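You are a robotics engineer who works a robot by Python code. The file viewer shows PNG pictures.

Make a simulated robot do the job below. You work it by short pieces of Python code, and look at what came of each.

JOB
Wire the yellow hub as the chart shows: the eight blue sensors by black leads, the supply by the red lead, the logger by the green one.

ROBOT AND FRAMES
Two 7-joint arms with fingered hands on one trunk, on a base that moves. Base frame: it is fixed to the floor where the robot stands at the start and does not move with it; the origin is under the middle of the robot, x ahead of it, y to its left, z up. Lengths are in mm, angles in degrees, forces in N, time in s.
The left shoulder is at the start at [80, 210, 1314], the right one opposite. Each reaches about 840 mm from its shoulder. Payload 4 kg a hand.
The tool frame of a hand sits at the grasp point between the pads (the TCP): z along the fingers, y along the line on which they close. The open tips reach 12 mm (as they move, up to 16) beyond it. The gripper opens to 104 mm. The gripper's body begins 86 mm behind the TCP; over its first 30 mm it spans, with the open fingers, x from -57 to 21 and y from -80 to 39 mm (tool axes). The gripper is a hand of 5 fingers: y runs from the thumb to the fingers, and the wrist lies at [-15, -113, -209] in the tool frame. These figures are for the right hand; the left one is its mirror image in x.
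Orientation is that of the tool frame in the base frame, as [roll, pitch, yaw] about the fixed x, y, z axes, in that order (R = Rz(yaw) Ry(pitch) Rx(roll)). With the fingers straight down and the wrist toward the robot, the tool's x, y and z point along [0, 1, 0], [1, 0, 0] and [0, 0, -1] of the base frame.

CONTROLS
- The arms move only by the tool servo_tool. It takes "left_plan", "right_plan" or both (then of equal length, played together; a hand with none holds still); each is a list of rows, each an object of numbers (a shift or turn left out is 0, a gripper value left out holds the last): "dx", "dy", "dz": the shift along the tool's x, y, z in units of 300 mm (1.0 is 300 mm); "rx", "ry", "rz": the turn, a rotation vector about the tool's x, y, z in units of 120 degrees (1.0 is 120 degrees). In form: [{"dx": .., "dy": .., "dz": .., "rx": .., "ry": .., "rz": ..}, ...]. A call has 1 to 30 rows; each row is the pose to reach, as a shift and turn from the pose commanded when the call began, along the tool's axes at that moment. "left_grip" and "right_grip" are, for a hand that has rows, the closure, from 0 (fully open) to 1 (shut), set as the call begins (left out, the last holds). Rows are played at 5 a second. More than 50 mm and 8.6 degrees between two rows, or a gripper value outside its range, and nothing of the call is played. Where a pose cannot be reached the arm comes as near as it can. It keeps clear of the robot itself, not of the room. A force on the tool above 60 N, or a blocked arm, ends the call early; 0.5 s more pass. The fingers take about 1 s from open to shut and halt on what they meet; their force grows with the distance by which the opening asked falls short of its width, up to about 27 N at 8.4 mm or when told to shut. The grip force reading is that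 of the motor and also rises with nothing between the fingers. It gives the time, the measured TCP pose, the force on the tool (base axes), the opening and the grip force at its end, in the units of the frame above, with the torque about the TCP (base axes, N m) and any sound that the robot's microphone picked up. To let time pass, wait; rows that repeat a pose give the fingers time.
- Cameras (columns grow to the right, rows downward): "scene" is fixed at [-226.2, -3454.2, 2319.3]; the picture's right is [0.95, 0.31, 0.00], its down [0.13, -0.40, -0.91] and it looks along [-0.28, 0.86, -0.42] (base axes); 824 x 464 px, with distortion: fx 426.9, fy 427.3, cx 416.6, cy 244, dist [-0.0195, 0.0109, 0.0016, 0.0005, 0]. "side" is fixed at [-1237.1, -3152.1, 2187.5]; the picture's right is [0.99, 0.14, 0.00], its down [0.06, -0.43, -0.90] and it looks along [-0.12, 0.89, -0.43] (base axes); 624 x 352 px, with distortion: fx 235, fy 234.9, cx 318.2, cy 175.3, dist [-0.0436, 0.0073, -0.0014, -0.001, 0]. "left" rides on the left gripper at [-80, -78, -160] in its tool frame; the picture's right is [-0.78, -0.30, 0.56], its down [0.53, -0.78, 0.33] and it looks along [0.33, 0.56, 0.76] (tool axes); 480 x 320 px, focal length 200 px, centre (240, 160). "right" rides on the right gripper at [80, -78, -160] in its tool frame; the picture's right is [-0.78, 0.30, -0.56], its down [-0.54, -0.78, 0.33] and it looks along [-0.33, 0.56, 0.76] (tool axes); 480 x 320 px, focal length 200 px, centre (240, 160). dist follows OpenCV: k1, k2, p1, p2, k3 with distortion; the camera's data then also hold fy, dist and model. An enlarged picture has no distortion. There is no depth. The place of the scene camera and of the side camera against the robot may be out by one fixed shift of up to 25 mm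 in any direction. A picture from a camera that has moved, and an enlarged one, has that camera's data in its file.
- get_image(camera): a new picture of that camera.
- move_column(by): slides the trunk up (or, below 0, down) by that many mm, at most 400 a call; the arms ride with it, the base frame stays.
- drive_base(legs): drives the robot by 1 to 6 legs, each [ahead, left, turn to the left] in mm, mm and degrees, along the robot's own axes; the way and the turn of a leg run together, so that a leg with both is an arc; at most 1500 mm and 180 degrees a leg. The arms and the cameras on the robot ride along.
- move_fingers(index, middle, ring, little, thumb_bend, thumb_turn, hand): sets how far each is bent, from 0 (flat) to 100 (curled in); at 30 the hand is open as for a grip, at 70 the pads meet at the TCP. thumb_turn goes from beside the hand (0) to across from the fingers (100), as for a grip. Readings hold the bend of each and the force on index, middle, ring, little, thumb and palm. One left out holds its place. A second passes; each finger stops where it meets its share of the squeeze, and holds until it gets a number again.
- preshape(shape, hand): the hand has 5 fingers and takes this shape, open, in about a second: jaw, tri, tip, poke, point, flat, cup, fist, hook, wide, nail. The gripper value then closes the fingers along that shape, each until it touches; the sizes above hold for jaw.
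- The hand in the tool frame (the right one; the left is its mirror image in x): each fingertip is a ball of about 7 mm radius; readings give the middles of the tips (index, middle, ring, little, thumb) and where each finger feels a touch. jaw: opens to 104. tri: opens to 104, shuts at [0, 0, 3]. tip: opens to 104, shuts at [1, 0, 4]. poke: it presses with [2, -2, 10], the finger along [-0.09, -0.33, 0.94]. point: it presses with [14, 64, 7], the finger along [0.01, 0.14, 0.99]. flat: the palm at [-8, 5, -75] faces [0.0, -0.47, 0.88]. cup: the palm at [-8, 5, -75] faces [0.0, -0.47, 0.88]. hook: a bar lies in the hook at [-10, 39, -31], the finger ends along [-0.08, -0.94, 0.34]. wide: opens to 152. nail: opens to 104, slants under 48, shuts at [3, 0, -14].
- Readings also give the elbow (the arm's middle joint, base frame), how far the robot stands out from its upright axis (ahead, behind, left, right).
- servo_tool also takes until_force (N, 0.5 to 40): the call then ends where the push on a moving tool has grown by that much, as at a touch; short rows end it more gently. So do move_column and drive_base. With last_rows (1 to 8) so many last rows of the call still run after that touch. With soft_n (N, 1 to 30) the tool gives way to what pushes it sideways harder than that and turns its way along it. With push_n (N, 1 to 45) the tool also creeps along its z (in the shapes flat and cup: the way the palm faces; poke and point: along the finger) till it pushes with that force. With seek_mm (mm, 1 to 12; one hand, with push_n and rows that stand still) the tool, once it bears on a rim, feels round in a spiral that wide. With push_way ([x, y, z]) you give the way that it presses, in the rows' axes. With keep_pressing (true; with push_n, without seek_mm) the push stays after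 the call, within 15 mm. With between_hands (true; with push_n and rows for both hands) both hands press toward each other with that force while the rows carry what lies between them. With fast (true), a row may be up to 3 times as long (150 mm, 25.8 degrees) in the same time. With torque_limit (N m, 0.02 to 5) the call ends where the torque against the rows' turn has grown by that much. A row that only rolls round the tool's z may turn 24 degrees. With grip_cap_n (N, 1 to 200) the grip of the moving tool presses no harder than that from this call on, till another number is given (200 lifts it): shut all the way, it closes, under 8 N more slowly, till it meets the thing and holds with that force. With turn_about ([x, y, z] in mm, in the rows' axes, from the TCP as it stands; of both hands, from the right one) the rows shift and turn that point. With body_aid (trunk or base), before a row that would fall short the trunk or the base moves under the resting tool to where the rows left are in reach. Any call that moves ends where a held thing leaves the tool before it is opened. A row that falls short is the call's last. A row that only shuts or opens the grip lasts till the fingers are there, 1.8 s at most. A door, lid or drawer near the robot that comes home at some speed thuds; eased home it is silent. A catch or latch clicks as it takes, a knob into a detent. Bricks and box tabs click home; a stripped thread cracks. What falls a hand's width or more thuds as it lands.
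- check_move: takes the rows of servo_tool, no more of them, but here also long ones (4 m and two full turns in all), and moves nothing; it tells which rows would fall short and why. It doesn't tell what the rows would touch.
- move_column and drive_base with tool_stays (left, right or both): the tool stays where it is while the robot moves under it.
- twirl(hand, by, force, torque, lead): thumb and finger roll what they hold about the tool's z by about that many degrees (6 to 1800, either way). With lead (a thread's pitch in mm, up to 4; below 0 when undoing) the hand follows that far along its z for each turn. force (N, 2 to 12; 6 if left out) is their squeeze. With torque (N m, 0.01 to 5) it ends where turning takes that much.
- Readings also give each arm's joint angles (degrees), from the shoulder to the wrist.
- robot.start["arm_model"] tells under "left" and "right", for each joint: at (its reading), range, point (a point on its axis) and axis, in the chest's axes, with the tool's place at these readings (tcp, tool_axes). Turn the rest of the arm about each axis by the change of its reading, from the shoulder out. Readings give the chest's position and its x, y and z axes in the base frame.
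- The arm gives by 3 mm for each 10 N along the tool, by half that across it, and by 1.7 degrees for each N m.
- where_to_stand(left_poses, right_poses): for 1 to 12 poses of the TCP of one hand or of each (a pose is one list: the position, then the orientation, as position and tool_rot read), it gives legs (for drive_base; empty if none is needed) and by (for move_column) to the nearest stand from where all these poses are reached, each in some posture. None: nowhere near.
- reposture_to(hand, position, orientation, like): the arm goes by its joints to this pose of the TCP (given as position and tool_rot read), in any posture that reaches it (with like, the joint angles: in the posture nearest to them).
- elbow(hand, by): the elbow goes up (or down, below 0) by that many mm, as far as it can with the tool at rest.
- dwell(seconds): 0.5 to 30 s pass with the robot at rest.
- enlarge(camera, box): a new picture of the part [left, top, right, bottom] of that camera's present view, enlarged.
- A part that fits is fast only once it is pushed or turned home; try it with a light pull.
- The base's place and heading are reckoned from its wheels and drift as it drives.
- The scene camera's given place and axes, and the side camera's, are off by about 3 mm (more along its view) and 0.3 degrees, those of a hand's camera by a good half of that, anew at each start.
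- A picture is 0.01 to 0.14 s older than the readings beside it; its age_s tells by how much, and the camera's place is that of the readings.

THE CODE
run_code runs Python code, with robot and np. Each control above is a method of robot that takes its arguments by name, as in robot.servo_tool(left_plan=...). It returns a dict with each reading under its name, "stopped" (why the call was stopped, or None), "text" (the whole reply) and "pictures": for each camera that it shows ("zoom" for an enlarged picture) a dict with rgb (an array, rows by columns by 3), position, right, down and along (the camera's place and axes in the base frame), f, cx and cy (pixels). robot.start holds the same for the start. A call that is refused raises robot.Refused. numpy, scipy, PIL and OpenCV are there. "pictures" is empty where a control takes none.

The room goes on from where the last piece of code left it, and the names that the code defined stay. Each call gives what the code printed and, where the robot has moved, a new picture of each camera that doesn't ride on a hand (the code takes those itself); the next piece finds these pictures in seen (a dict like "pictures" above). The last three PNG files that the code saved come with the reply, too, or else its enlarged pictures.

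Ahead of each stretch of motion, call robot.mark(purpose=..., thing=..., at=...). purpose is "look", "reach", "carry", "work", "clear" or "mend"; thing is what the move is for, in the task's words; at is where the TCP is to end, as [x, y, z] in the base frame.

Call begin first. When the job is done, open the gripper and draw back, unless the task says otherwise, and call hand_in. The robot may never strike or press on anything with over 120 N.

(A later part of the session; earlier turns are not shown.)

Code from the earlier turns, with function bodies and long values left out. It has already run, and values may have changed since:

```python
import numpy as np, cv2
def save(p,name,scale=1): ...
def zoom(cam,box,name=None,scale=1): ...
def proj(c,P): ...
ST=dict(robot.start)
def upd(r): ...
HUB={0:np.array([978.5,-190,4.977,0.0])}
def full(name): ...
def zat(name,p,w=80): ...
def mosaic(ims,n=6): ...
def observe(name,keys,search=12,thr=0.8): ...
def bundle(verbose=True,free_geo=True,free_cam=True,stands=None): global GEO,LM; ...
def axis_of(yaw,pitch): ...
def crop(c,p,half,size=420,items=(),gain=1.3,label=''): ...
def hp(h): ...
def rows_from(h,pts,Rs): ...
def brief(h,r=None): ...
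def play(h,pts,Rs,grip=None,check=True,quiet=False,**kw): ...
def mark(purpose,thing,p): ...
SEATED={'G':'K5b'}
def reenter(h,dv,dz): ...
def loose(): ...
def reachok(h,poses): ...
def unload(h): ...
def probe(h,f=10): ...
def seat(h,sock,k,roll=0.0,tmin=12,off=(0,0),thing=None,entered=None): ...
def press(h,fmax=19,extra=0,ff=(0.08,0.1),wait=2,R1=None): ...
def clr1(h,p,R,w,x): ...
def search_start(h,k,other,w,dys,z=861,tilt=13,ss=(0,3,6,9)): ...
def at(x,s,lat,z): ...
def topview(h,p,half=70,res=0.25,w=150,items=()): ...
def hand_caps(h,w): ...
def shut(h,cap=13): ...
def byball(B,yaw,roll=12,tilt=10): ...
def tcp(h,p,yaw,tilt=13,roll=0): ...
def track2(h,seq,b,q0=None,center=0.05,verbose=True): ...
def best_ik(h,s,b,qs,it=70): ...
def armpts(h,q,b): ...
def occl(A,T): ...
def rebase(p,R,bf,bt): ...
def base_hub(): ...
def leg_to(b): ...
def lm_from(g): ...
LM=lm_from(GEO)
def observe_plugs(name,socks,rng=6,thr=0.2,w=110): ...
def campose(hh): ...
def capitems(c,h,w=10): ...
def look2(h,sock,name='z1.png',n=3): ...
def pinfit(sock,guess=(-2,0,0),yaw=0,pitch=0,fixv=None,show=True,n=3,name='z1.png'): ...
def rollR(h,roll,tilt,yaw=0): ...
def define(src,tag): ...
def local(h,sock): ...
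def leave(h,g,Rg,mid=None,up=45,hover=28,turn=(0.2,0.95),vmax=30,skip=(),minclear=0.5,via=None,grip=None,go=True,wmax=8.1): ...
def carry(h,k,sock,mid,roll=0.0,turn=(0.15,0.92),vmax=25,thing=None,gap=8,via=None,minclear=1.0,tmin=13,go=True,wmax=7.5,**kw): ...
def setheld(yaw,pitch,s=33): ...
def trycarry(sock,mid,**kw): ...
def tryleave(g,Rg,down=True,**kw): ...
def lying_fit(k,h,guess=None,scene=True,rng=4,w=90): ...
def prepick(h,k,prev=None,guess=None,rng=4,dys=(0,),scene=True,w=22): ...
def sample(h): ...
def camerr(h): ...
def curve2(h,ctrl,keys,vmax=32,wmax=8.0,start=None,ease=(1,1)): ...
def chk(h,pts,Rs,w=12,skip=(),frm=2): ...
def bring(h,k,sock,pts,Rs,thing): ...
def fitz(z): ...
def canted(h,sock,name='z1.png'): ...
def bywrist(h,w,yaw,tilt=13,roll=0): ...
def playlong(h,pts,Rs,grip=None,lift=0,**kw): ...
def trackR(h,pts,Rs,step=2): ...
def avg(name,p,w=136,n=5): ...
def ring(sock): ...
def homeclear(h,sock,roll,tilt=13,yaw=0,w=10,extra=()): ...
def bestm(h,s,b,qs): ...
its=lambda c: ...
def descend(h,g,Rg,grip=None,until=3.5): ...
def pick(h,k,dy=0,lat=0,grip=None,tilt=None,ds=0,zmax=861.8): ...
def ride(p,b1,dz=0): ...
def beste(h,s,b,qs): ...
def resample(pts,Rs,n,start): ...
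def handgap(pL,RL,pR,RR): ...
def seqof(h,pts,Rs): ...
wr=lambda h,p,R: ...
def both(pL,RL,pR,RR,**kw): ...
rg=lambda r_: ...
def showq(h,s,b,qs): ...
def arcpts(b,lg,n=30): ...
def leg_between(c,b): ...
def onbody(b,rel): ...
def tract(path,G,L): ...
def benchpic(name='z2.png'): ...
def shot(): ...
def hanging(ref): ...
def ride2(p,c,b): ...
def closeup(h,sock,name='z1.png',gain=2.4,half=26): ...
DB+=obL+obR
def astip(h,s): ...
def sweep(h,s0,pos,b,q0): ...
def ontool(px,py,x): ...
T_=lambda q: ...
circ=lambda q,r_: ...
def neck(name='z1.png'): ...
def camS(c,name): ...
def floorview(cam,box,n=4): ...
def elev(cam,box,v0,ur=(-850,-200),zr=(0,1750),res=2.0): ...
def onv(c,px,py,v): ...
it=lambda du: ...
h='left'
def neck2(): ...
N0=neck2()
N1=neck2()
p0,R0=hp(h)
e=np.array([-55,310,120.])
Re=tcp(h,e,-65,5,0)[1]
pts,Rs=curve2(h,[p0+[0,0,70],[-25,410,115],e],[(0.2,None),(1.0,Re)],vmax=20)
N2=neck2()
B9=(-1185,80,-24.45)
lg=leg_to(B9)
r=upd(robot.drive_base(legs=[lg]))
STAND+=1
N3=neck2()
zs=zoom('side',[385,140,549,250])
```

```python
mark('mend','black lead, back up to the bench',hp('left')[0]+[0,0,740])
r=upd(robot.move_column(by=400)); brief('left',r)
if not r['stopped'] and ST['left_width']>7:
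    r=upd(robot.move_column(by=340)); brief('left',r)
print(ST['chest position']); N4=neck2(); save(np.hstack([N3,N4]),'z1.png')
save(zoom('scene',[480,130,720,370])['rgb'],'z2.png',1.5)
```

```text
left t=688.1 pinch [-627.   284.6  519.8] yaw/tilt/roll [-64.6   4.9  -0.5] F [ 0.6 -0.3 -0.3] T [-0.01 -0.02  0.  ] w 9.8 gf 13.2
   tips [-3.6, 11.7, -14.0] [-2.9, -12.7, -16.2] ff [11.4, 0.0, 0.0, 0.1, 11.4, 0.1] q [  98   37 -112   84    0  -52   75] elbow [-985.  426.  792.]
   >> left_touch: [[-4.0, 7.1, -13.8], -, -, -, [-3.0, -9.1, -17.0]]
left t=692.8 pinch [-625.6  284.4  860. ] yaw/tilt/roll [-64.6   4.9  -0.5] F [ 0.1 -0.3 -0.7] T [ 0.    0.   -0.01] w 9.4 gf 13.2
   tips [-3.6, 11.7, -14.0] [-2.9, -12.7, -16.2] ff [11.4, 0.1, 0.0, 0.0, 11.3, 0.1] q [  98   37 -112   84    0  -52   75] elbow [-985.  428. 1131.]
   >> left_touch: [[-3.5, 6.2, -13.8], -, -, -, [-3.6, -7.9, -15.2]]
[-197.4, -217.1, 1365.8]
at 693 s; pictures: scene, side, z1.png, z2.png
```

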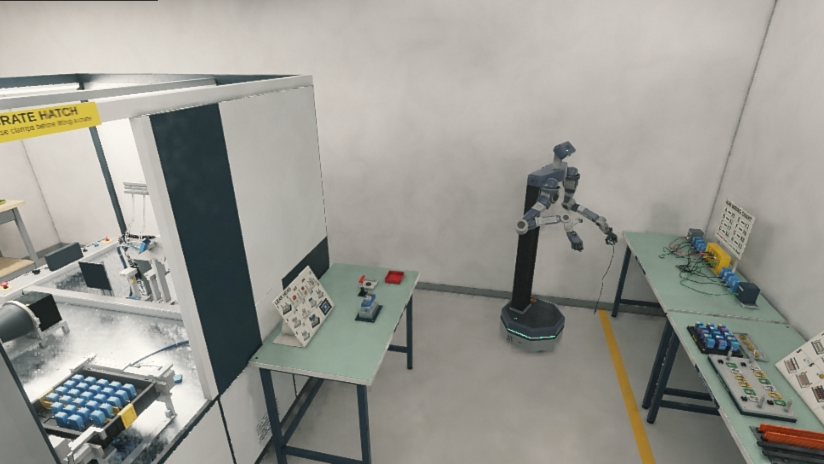

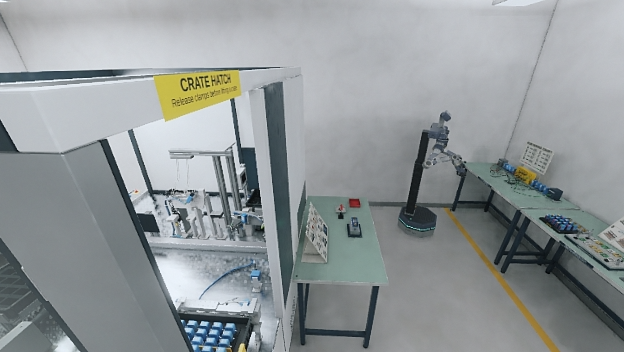

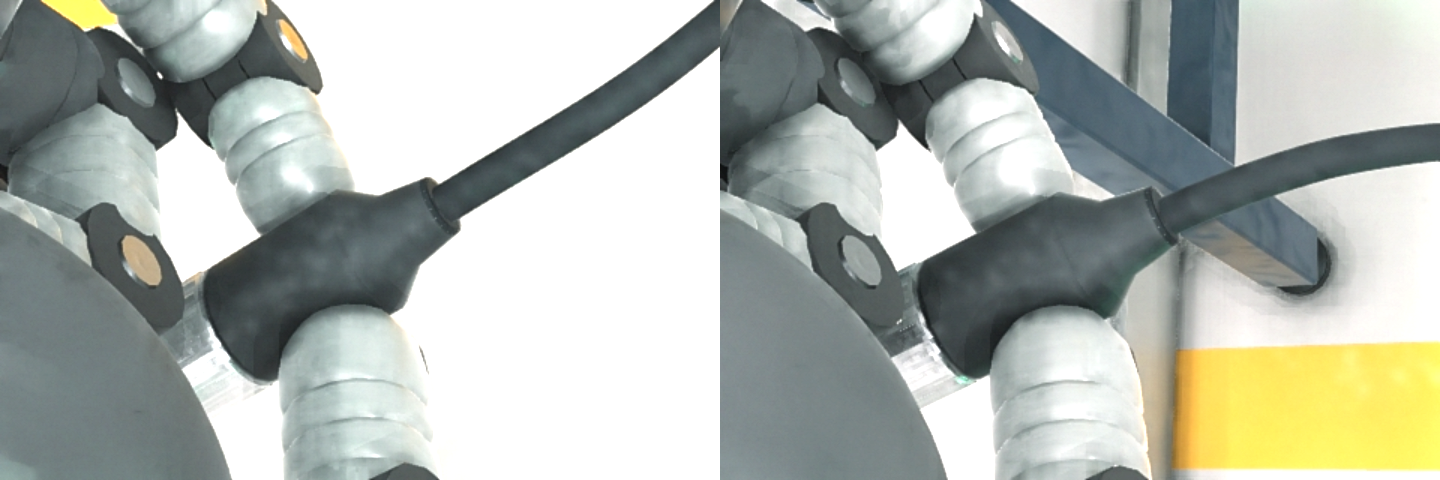

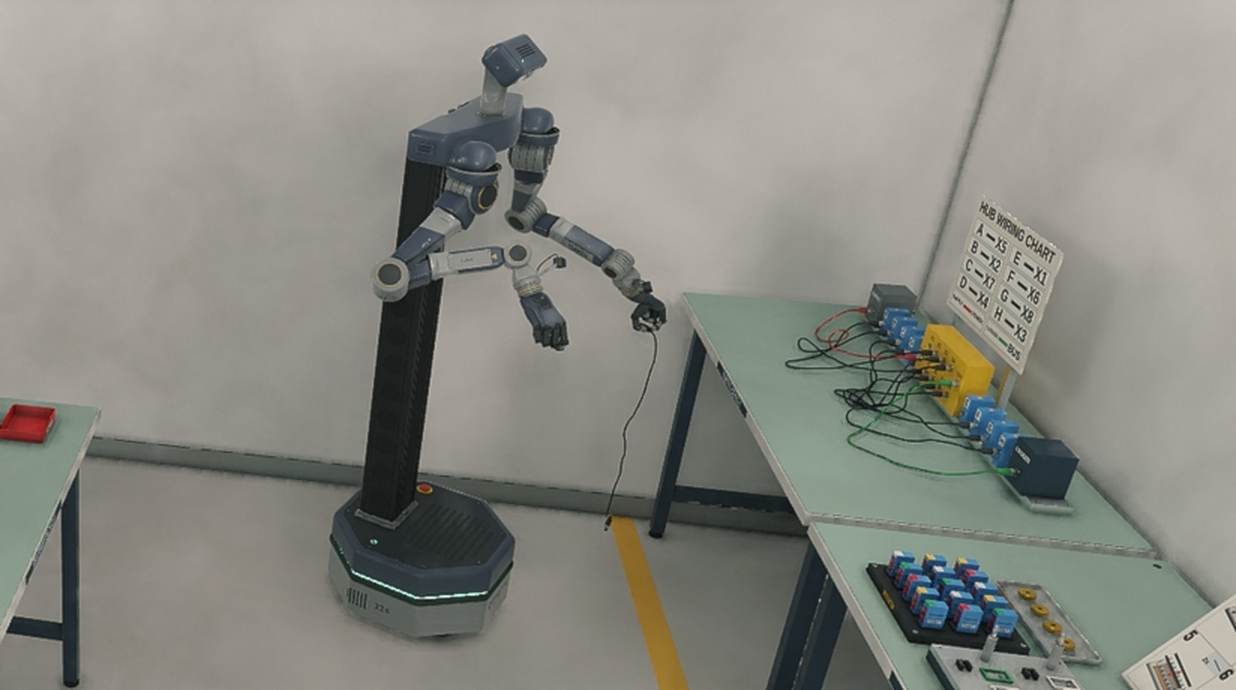

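```python
def hangtip(ref,name='z1.png'):
    """lowest dark point under the hand, from both fixed cameras"""
    ca=camS(zat('scene',ref,80),'scene'); uv=proj(camS(full('side'),'side'),ref); cb=camS(zoom('side',[uv[0]-26,uv[1]-15,uv[0]+26,uv[1]+15]),'side')
    it=lambda du:[(np.array([ref+[du-40,0,0],ref+[du+40,0,0]]),(255,255,0)),(np.array([ref+[du,0,-40],ref+[du,0,40]]),(255,255,0))]
    save(np.hstack([crop(ca,ref,120,480,it(0)),crop(cb,ref,120,480,it(19))]),name)
p,R=hp(h); ref=p+45*axis_of(-65,0)+[0,0,-650]; print(ref.round()); hangtip(ref)
b=base_hub(); zc=ST['chest position'][2]
top=np.r_[onbody(b,(525,320)),1600]; print(top.round())
lift=[(-615,260,1000,-75,5,-5),(-600,210,1200,-92,3,-25),(-590,170,1420,-108,0,-45),(*top,-114.5,0,-55)]
o=track2(h,lift,(*b,zc)); q=o[-1][2]
B10=(-755,60,0); print(onbody(B10,(525,320)))
lay=[(-215,395,1530,-92,0,-52),(-275,400,1480,-97,0,-48),(-330,385,1420,-105,0,-42),(-355,320,1330,-115,2,-32),(-352,180,1180,-130,4,-18),(-340,30,1020,-145,5,-5),(-320,-50,930,-152,4,0),(-300,-62,858,-155,3,0)]
o=track2(h,lay,(*B10,zc),q0=q)
```

```text
[-607.  244.  210.]
[-566.  154. 1600.]
   [-615  260 1000  -75    5   -5] err 0.0 margin 10 wrist 323 [  96.   54. -110.  107.   12.  -62.   72.] elbow [-954.  479. 1196.]
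   [-600  210 1200  -92    3  -25] err 0.0 margin 16 wrist 234 [ 91.  72. -92. 127.  21. -65.  66.] elbow [-917.  508. 1274.]
   [-590  170 1420 -108    0  -45] err 0.0 margin 22 wrist 249 [ 84.  87. -57. 123.  47. -60.  50.] elbow [-878.  505. 1337.]
   [-566.  154. 1600. -114.    0.  -55.] err 0.0 margin 24 wrist 357 [ 70.  99. -37.  99.  61. -61.  33.] elbow [-814.  461. 1399.]
[-230.  380.]
   [-215  395 1530  -92    0  -52] err 0.0 margin 36 wrist 339 [ 70.  88. -40. 104.  59. -58.  27.] elbow [-584.  558. 1338.]
   [-275  400 1480  -97    0  -48] err 0.0 margin 27 wrist 296 [ 79.  77. -36. 113.  71. -63.  17.] elbow [-629.  558. 1285.]
   [-330  385 1420 -105    0  -42] err 0.0 margin 21 wrist 262 [ 85.  66. -33. 121.  84. -72.   5.] elbow [-660.  539. 1229.]
   [-355  320 1330 -115    2  -32] err 0.0 margin 18 wrist 224 [ 83.  54. -40. 129.  85. -80.   0.] elbow [-657.  505. 1176.]
   [-352  180 1180 -130    4  -18] err 0.0 margin 17 wrist 219 [ 71.  36. -71. 130.  57. -78.  -4.] elbow [-634.  437. 1118.]
   [-340   30 1020 -145    5   -5] err 0.0 margin 45 wrist 349 [ 38.  32. -81. 101.  41. -63.  -4.] elbow [-560.  383. 1110.]
   [-320  -50  930 -152    4    0] err 0.0 margin 65 wrist 457 [ 11.  38. -75.  73.  45. -50.  -6.] elbow [-497.  324. 1127.]
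   [-300  -62  858 -155    3    0] err 0.0 margin 51 wrist 519 [  0.  39. -73.  53.  55. -37. -21.] elbow [-487.  291. 1130.]
at 697 s; pictures: z1.png
```

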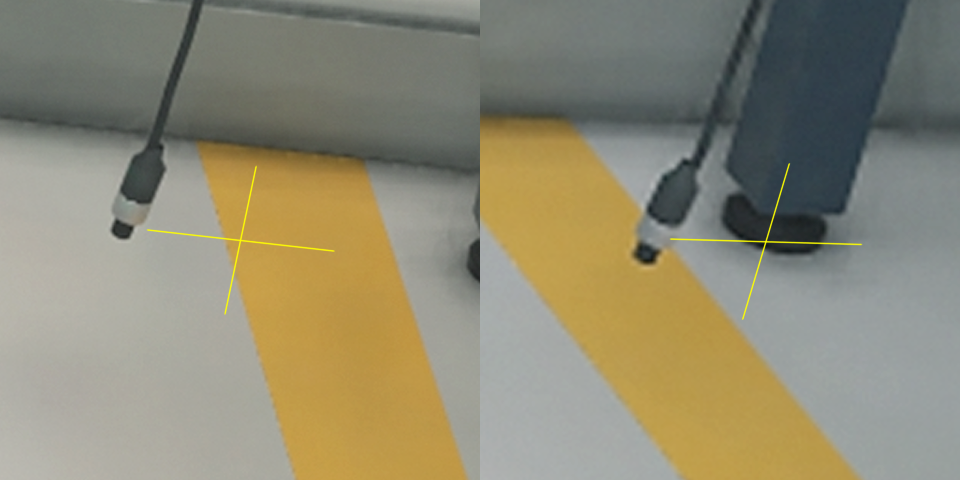

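```python
top=np.r_[onbody(b,(520,325)),1620]; Rt=tcp(h,top,-114.5,0,-56)[1]
pts,Rs=curve2(h,[[-620,275,1100],[-595,185,1380],top],[(0.2,tcp(h,top,-74,5,-6)[1]),(0.48,tcp(h,top,-92,3,-28)[1]),(1.0,Rt)],vmax=40)
print(len(pts)); trackR(h,pts,Rs,3)
mark('mend','black lead, back up to the bench',top)
r=play(h,pts,Rs); N5=neck2(); save(np.hstack([N4,N5]),'z1.png'); print(ST['chest position'])
save(zoom('scene',[480,100,720,300])['rgb'],'z2.png',1.5)
```

```text
22
[(0, 7), (0, 8), (0, 10), (0, 10), (0, 13), (0, 20), (0, 27), (0, 23), (0, 23)] [ 69. 100. -34.  97.  62. -63.  30.]
left t=702.1 pinch [-571.   161.2 1620.8] yaw/tilt/roll [-114.3    0.1   56.2] F [ 0.6  0.6 -0.5] T [ 0.04 -0.03  0.  ] w 9.4 gf 12.7
   tips [-3.6, 11.7, -14.0] [-2.9, -12.7, -16.2] ff [11.7, 0.0, 0.0, 0.1, 12.2, 0.0] q [ 70 102 -36  97  62 -61  32] elbow [-821.  464. 1413.]
   >> left_touch: [[-4.1, 6.8, -14.1], -, -, -, [-3.2, -7.9, -15.6]] | left joints allow a turn about the tool's z of: [40.0, 0.0]
[-197.2, -216.9, 1365.7]
at 703 s; pictures: scene, side, z1.png, z2.png
```

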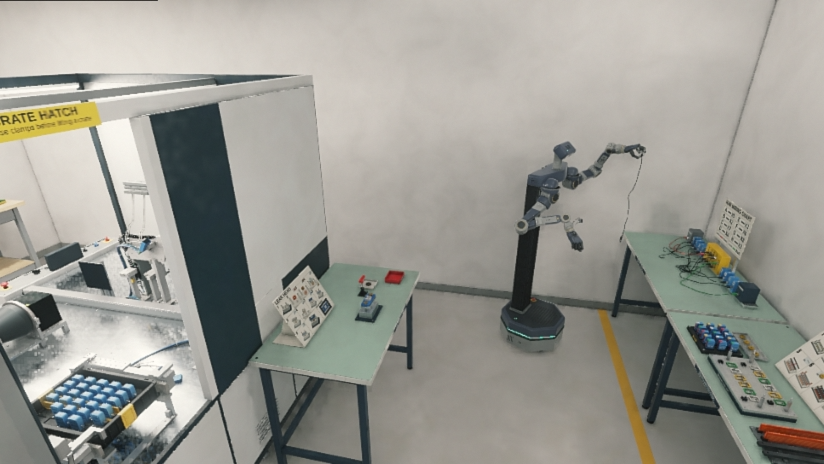

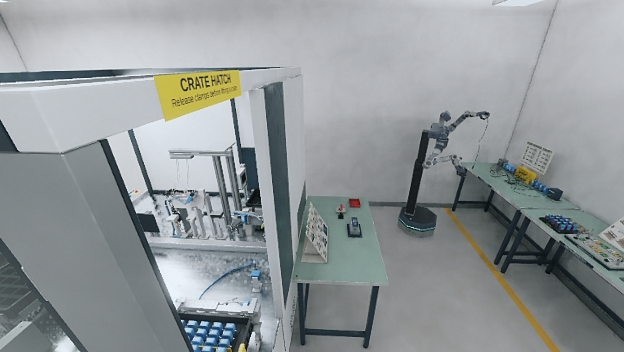

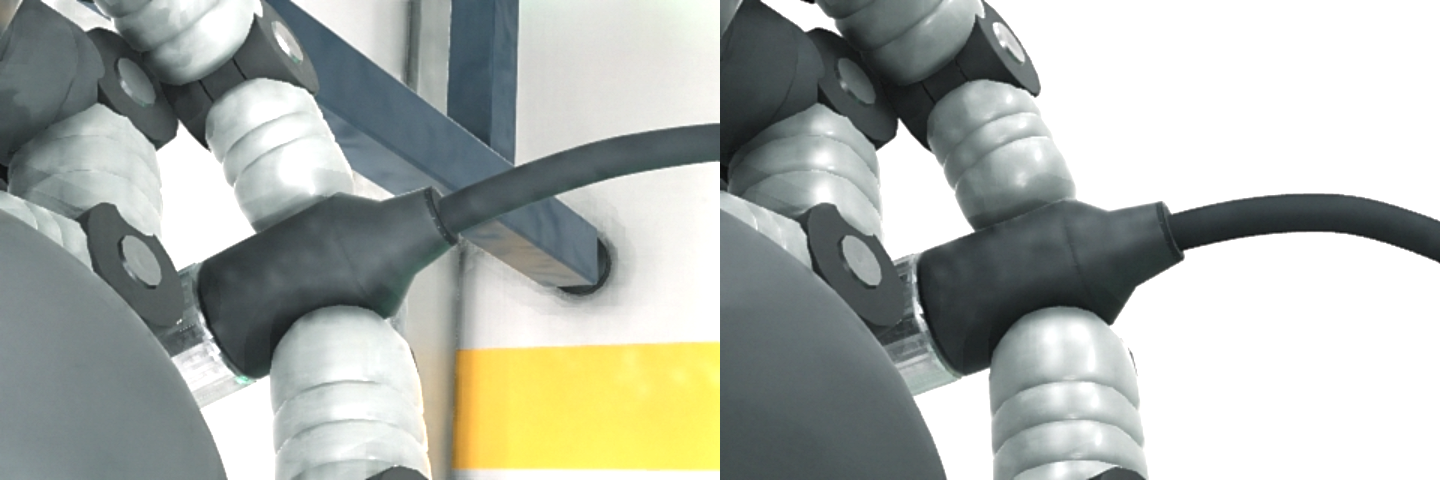

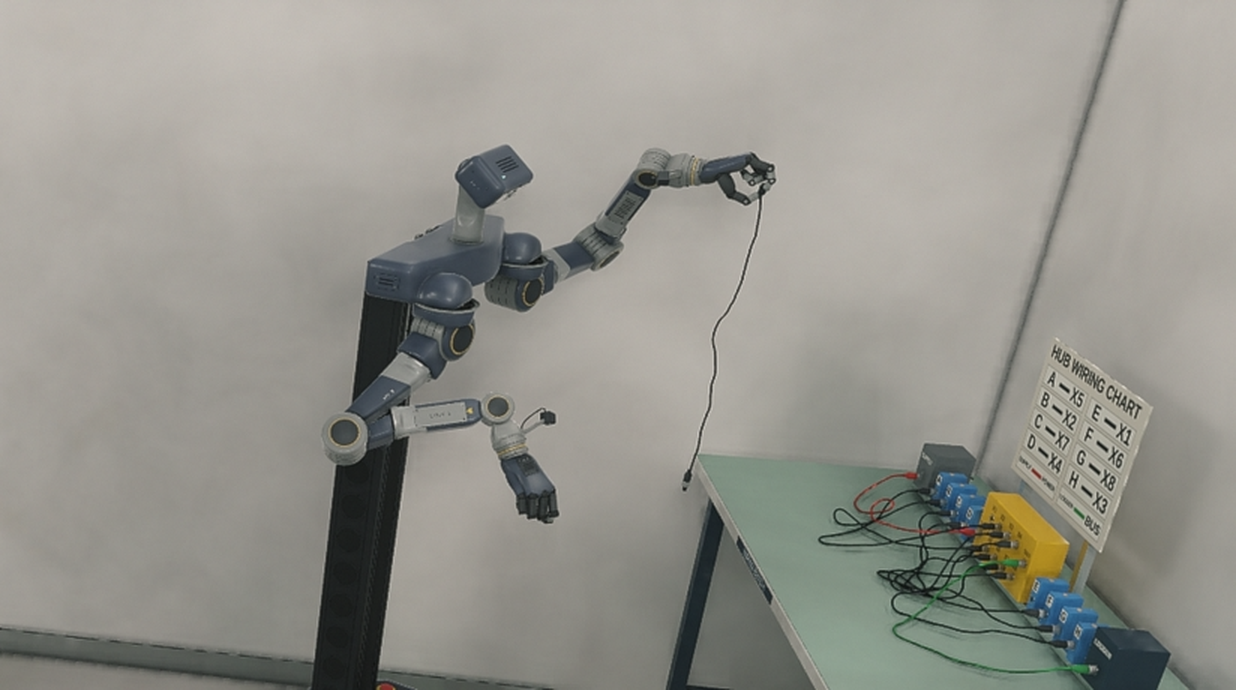

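```python
p,R=hp(h); hangtip(p+40*axis_of(-114,0)+[0,0,-660],'z3.png')
B10=(-755,48,0); lg=leg_to(B10); print(lg)
mark('mend','black lead, back onto the bench',ride2(p,base_hub(),B10))
r=upd(robot.drive_base(legs=[lg])); STAND+=1; HUB[STAND]=HUB[STAND-1].copy(); brief('left',r); brief('right'); print(base_hub())
save(zoom('scene',[560,110,760,310])['rgb'],'z2.png',1.5)
save(np.hstack([cv2.resize(full(hh)['rgb'],(720,480)) for hh in ('left','right')]),'z1.png')
```

```text
[422.2, 58.5, 24.4]
left t=710.3 pinch [-237.7  378.9 1622.4] yaw/tilt/roll [-89.5   0.1  56.1] F [-1.   0.3 -0.9] T [-0.03 -0.01  0.  ] w 9.3 gf 13.2
   tips [-3.6, 11.7, -14.0] [-1.5, -14.1, -15.4] ff [11.9, 0.0, 0.0, 0.1, 12.4, 0.0] q [ 58  95 -25  97  53 -73  24] elbow [-530.  526. 1374.]
   >> left_touch: [[-3.2, 6.3, -15.6], -, -, -, [-2.0, -7.9, -15.7]]
right t=710.3 pinch [-403.7 -229.1 1058. ] yaw/tilt/roll [55.1  9.9  0.2] F [ 0.1 -0.9  0.2] T [-0.   -0.02  0.  ] w 21.0 gf 0.0
   tips [1.9, 17.4, -13.1] [1.7, -18.7, -14.7] ff [0.0, 0.0, 0.0, 0.1, 0.0, 0.0] q [-68 -47  59 134  10 -77  68] elbow [-776. -360. 1171.]
[-759.50754939   54.30503846    0.35171714]
at 711 s; pictures: scene, side, z3.png, z2.png, z1.png
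```

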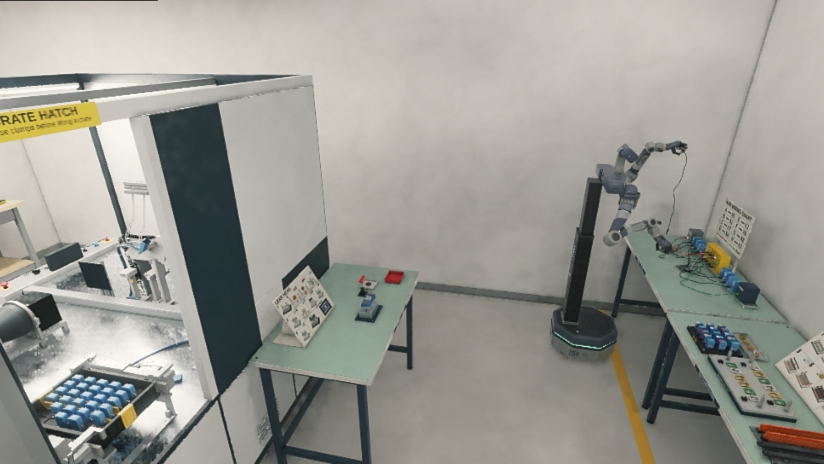

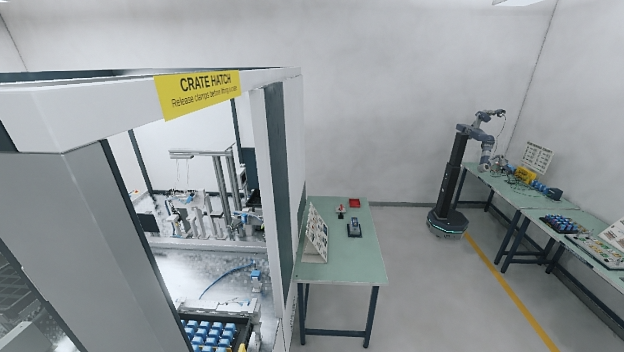

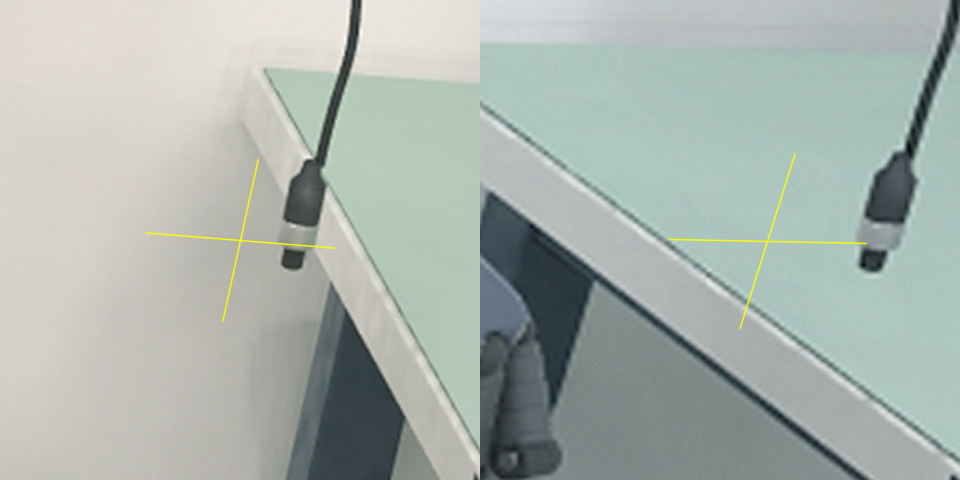

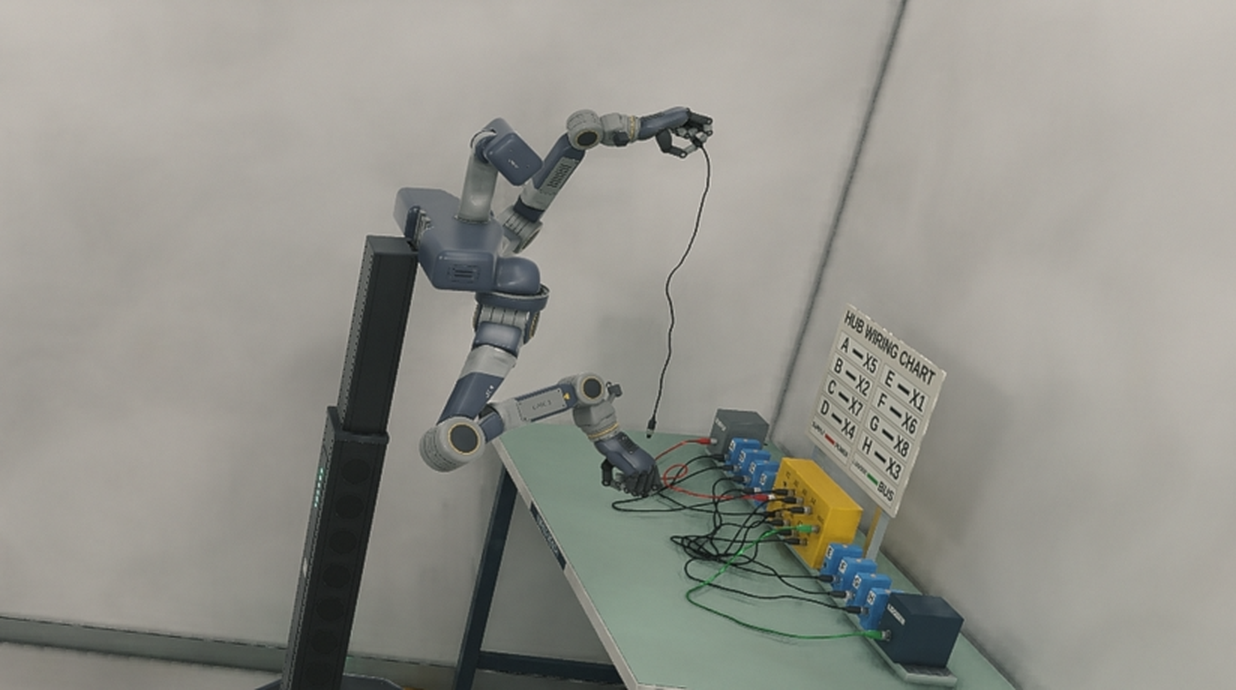

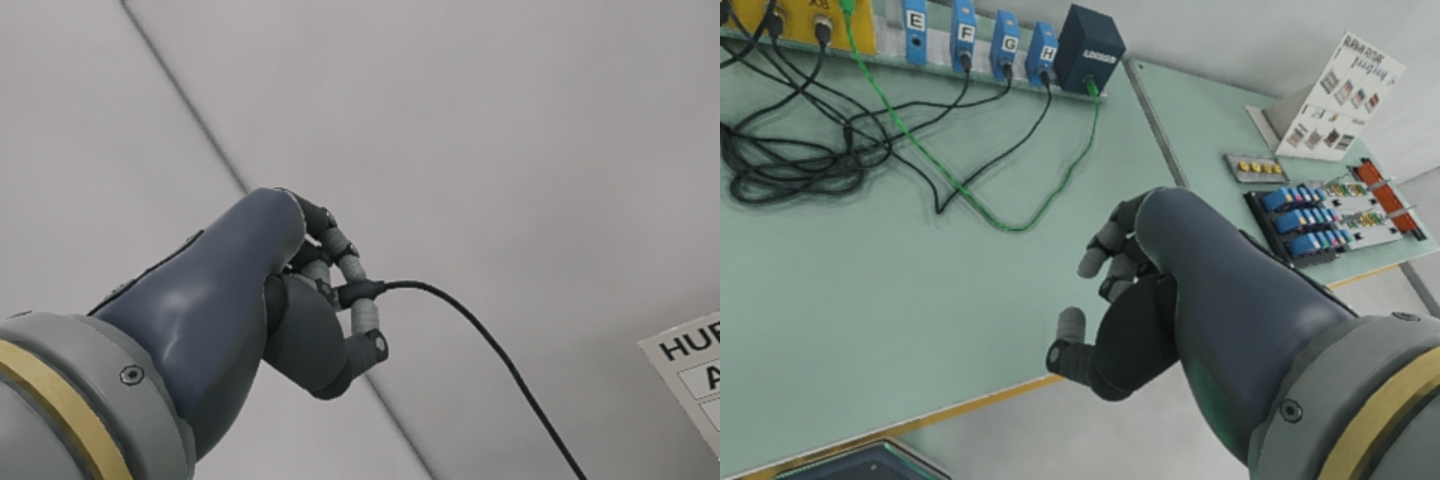

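```python
keys=[k for k in LM if not k.startswith('p') and k not in SEATED and LM[k][1]<0]; print(keys)
ob,ims=observe('right',keys,search=14); 
if len(ims): save(mosaic(ims,6),'z1.png')
p,R=hp('left'); hangtip(p+45*axis_of(-90,0)+[0,0,-672],'z3.png')
```

```text
['E', 'ledE', 'ledF', 'ledG', 'ledH']
right E 0.95 [-10.8  -3.4] | right ledE 0.41 [10.6 -5.6] | right ledF 0.91 [-11.  -6.] | right ledG 0.91 [-11.2  -7.2] | right ledH 0.92 [-11.2  -8.2] |
at 715 s; pictures: z1.png, z3.png
```

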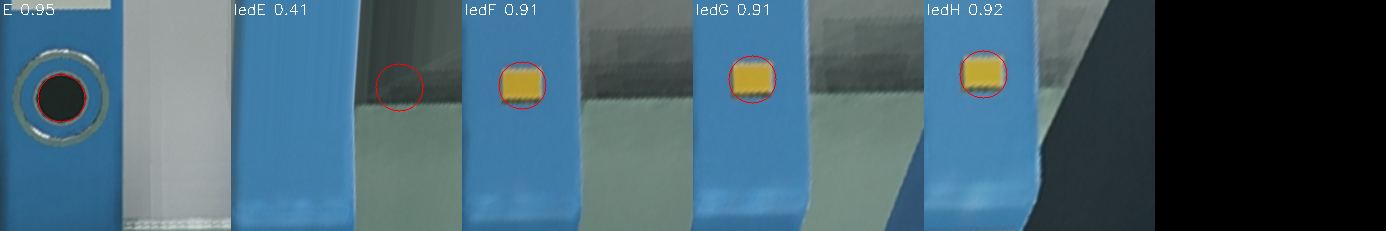

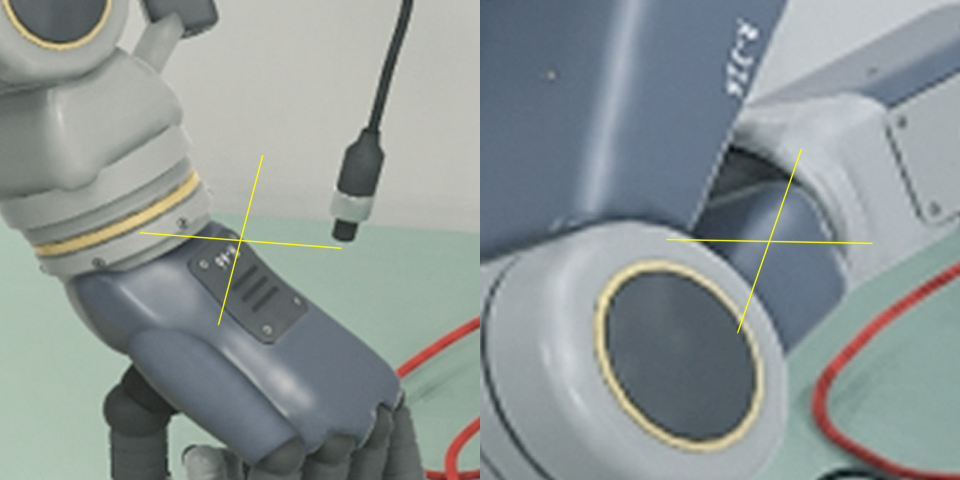

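```python
DB+=ob; bundle(free_geo=False,verbose=False); print(base_hub(),HUB[STAND]); brief('left'); brief('right')
p0,R0=hp(h); T_=lambda yw,tl,rl:tcp(h,p0,yw,tl,rl)[1]
ctrl=[[-205,410,1530],[-235,415,1505],[-320,410,1470],[-335,340,1370]]
pts,Rs=curve2(h,ctrl,[(0.3,T_(-91,0,-53)),(1.0,T_(-108,1,-37))],vmax=22,ease=(1,1)); print(len(pts)); print(np.round(pts).astype(int).tolist()); trackR(h,pts,Rs,3)
o=track2(h,seqof(h,pts,Rs)[::3],(*base_hub(),ST['chest position'][2]),verbose=False); print([int(a[3][1]) for a in o])
print(robot.check_move(left_plan=rows_from(h,pts,Rs))['text'].split('\n')[0])
```

```text
[-760.43008972   58.03420599   -0.72309734] [ 983.0809366  -169.15108117    6.92309734    0.        ]
left t=710.3 pinch [-232.6  372.8 1622.4] yaw/tilt/roll [-90.6   0.1  56.1] F [-1.   0.3 -0.9] T [-0.03 -0.01  0.  ] w 9.3 gf 13.2
   tips [-3.6, 11.7, -14.0] [-1.5, -14.1, -15.4] ff [11.9, 0.0, 0.0, 0.1, 12.4, 0.0] q [ 58  95 -25  97  53 -73  24] elbow [-522.  526. 1374.]
right t=710.3 pinch [-410. -232. 1058.] yaw/tilt/roll [54.   9.9  0.2] F [ 0.1 -0.9  0.2] T [-0.   -0.02  0.  ] w 21.0 gf 0.0
   tips [1.9, 17.4, -13.1] [1.7, -18.7, -14.7] ff [0.0, 0.0, 0.0, 0.1, 0.0, 0.0] q [-68 -47  59 134  10 -77  68] elbow [-785. -356. 1171.]
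17
[[-231, 375, 1617], [-228, 380, 1604], [-224, 388, 1584], [-224, 395, 1564], [-228, 401, 1544], [-236, 405, 1525], [-249, 406, 1508], [-263, 404, 1492], [-277, 400, 1477], [-291, 395, 1462], [-303, 387, 1446], [-314, 378, 1430], [-322, 368, 1413], [-329, 358, 1396], [-333, 348, 1382], [-335, 342, 1373], [-335, 340, 1370]]
[(0, 30), (0, 39), (0, 37), (0, 29), (0, 22), (0, 20), (0, 20)] [ 75.  55. -29. 127.  76. -83.   5.]
[525, 528, 530, 526, 513, 499]
every row is in reach
at 716 s; pictures: scene, side
```

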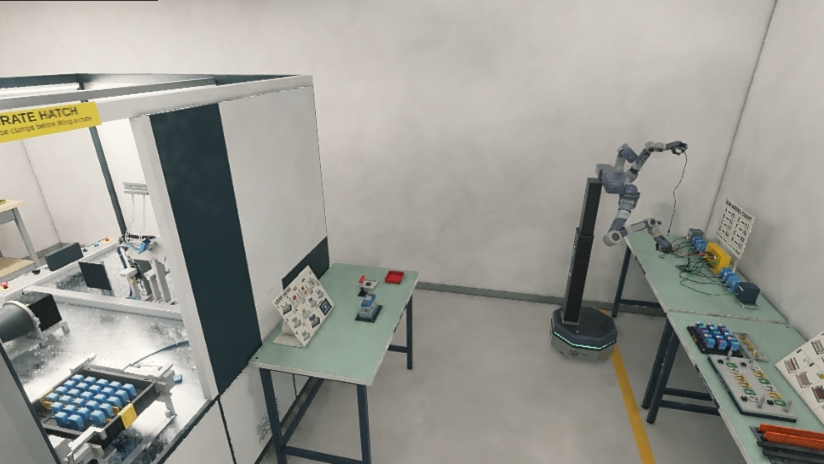

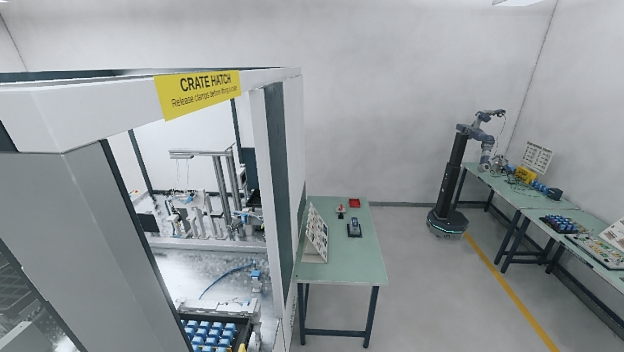

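```python
pts=[np.array(q,float) for q in ((-231,376,1616),(-227,382,1602),(-221,391,1582),(-214,400,1561),(-210,407,1542),(-210,411,1527),(-217,413,1518),(-231,414,1512),(-248,414,1506),(-265,412,1497),(-281,409,1484),(-296,404,1468),(-309,396,1450),(-319,386,1430),(-326,374,1410),(-330,362,1393),(-332,354,1383))]
fr=np.clip((np.arange(len(pts))-3)/(len(pts)-4),0,1); Rs=[T_(-90.6-15*f,f,-56+17*f) for f in fr]; trackR(h,pts,Rs,3)
mark('carry','black lead for sensor E, down onto the bench',pts[-1])
r=play(h,pts,Rs)
save(zat('scene',[-280,250,1000],136)['rgb'],'z2.png',1.4)
uv=proj(camS(full('side'),'side'),np.array([-280,330,900.])); save(zoom('side',[uv[0]-35,uv[1]-20,uv[0]+35,uv[1]+20])['rgb'],'z3.png',1.5)
save(cv2.resize(full('left')['rgb'],(960,640)),'z1.png')
```

```text
[(0, 30), (0, 41), (0, 44), (0, 38), (0, 30), (0, 22), (0, 21)] [ 75.  56. -27. 126.  75. -82.   5.]
left t=719.5 pinch [-331.5  352.6 1381.5] yaw/tilt/roll [-106.     0.8   39. ] F [-0.7  0.4 -0.5] T [ 0.03 -0.01  0.03] w 9.5 gf 12.9
   tips [-3.6, 11.7, -14.0] [-2.6, -12.6, -15.9] ff [11.7, 0.0, 0.1, 0.0, 11.8, 0.0] q [ 76  56 -29 126  75 -80   6] elbow [-628.  504. 1187.]
   >> left_touch: [[-4.3, 6.7, -14.5], -, -, -, [-3.2, -8.0, -15.0]] | left joints allow a turn about the tool's z of: [140.0, -90.0]
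at 720 s; pictures: scene, side, z2.png, z3.png, z1.png
```

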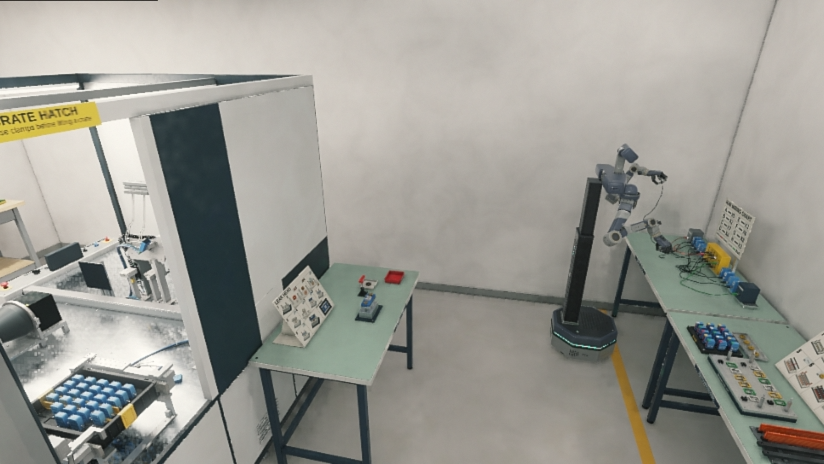

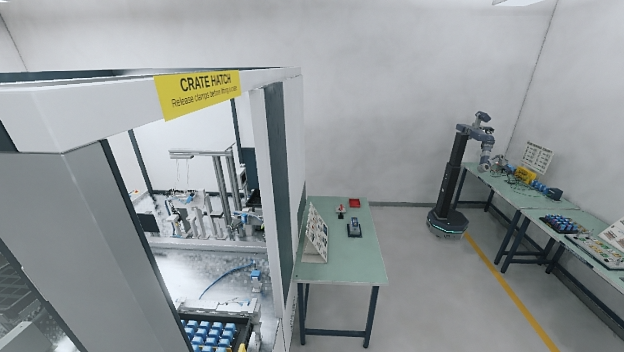

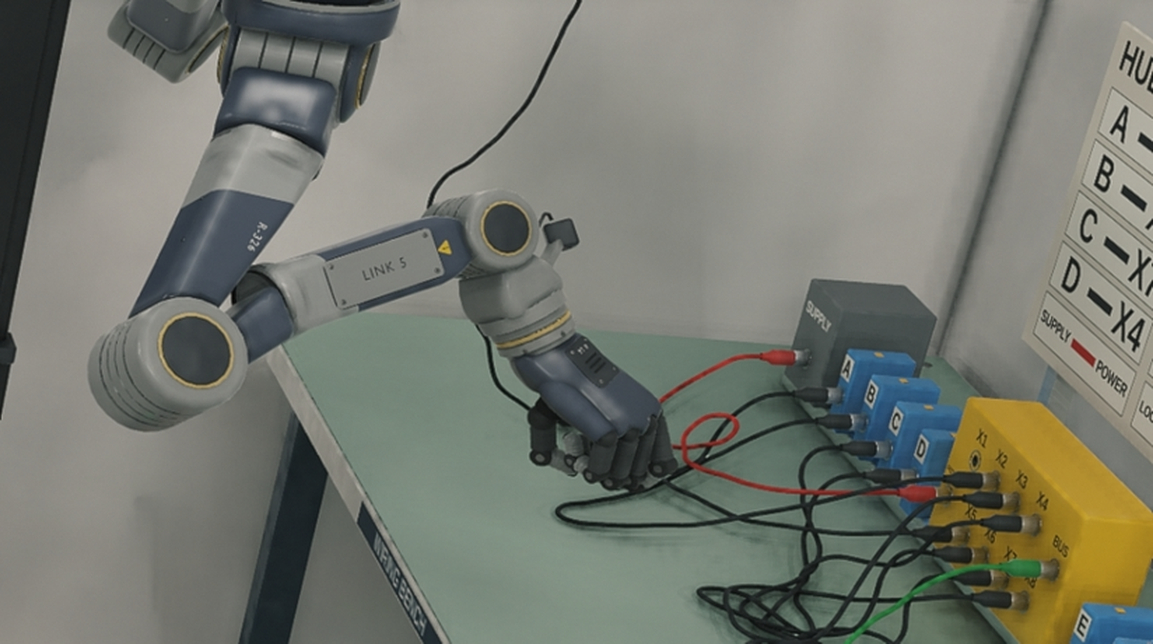

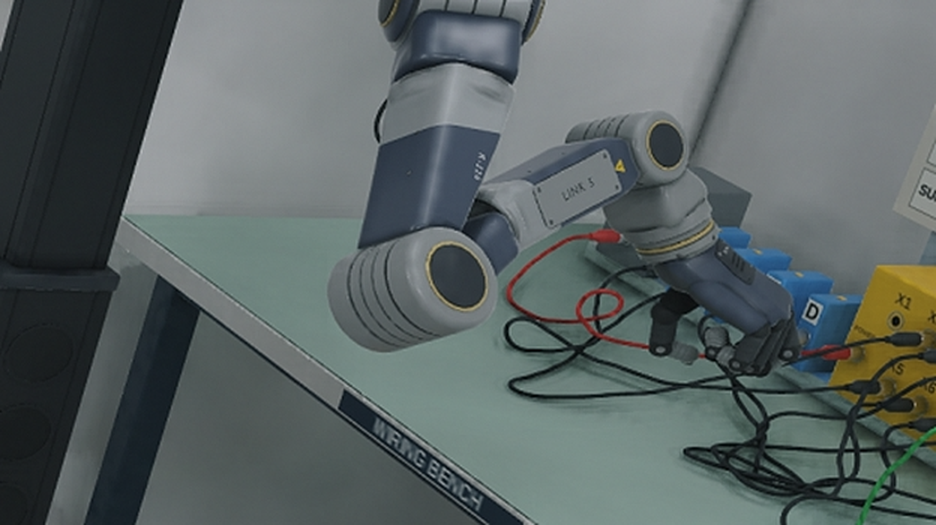

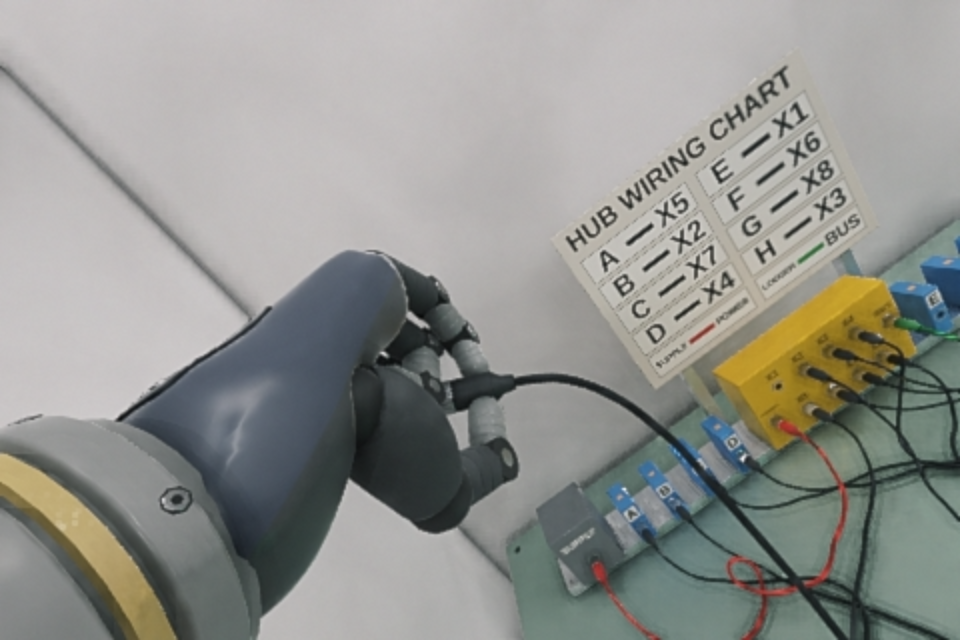

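```python
from scipy.interpolate import CubicSpline
def through(h,way,vmax=32,wmax=7.5,ease=(1,1)):
    """smooth path through (u,v,z,yaw,tilt,roll) points from the present pose"""
    p0,R0=hp(h); Wp=np.array([seqof(h,[p0],[R0])[0]]+[tuple(w) for w in way],float)
    Wp[:,3]=np.degrees(np.unwrap(np.radians(Wp[:,3]))); d=np.r_[0,np.cumsum(np.maximum(np.linalg.norm(np.diff(Wp[:,:3],axis=0),axis=1)/vmax,np.linalg.norm(np.diff(Wp[:,3:],axis=0),axis=1)/wmax))]
    S=CubicSpline(d,Wp,bc_type='natural')
    for N in range(3,90):
        v=np.minimum(1,np.minimum((np.arange(N)+0.7)/2.5 if ease[0] else 9,(np.arange(N)[::-1]+0.5)/3.0 if ease[1] else 9))*np.ones(N)
        if v.sum()>=d[-1]: break
    Q=S(np.cumsum(v)/v.sum()*d[-1]); return list(Q[:,:3]),[tcp(h,q[:3],*q[3:])[1] for q in Q]
way=[(-275,320,1300,-110,1,-32),(-225,243,1210,-116,2,-24),(-220,147,1120,-125,3,-15),(-258,62,1030,-136,3,-7),(-285,-15,955,-148,3,-2),(-291,-62,885,-155,3,0)]
pts,Rs=through(h,way,vmax=30); print(chk(h,pts,Rs)); trackR(h,pts,Rs,3); pR,RR_=hp('right'); print(min(handgap(p_,R_,pR,RR_) for p_,R_ in zip(pts,Rs)))
mark('carry','black lead for sensor E, down onto the bench',[-291,-65,858])
r=play(h,pts,Rs)
save(zat('scene',[-280,150,900],136)['rgb'],'z2.png',1.4)
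save(np.hstack([cv2.resize(full(hh)['rgb'],(720,480)) for hh in ('left','right')]),'z1.png')
```

```text
(26, [(134.8, 'in X4', 'knuckles', 23), (138.0, 'in X3', 'little', 21)], 'every row is in reach')
[(0, 21), (0, 25), (0, 31), (0, 38), (0, 45), (0, 50), (0, 57), (0, 64), (0, 55), (0, 53)] [  2.  40. -70.  56.  55. -41. -21.]
175.36055785853642
left t=725.7 pinch [-293.   -61.2  886.9] yaw/tilt/roll [-155.    3.   -0.] F [ 0.5 -0.4  0.1] T [ 0.    0.02 -0.02] w 9.6 gf 13.1
   tips [-3.4, 10.0, -14.4] [-3.1, -14.8, -15.2] ff [11.0, 0.0, 0.0, 0.0, 11.0, 0.0] q [  3  41 -71  57  55 -42 -20] elbow [-488.  292. 1138.]
   >> left_touch: [[-3.4, 6.7, -15.1], -, -, -, [-2.9, -7.8, -14.6]] | left joints allow a turn about the tool's z of: [50.0, -120.0]
at 726 s; pictures: scene, side, z2.png, z1.png
```

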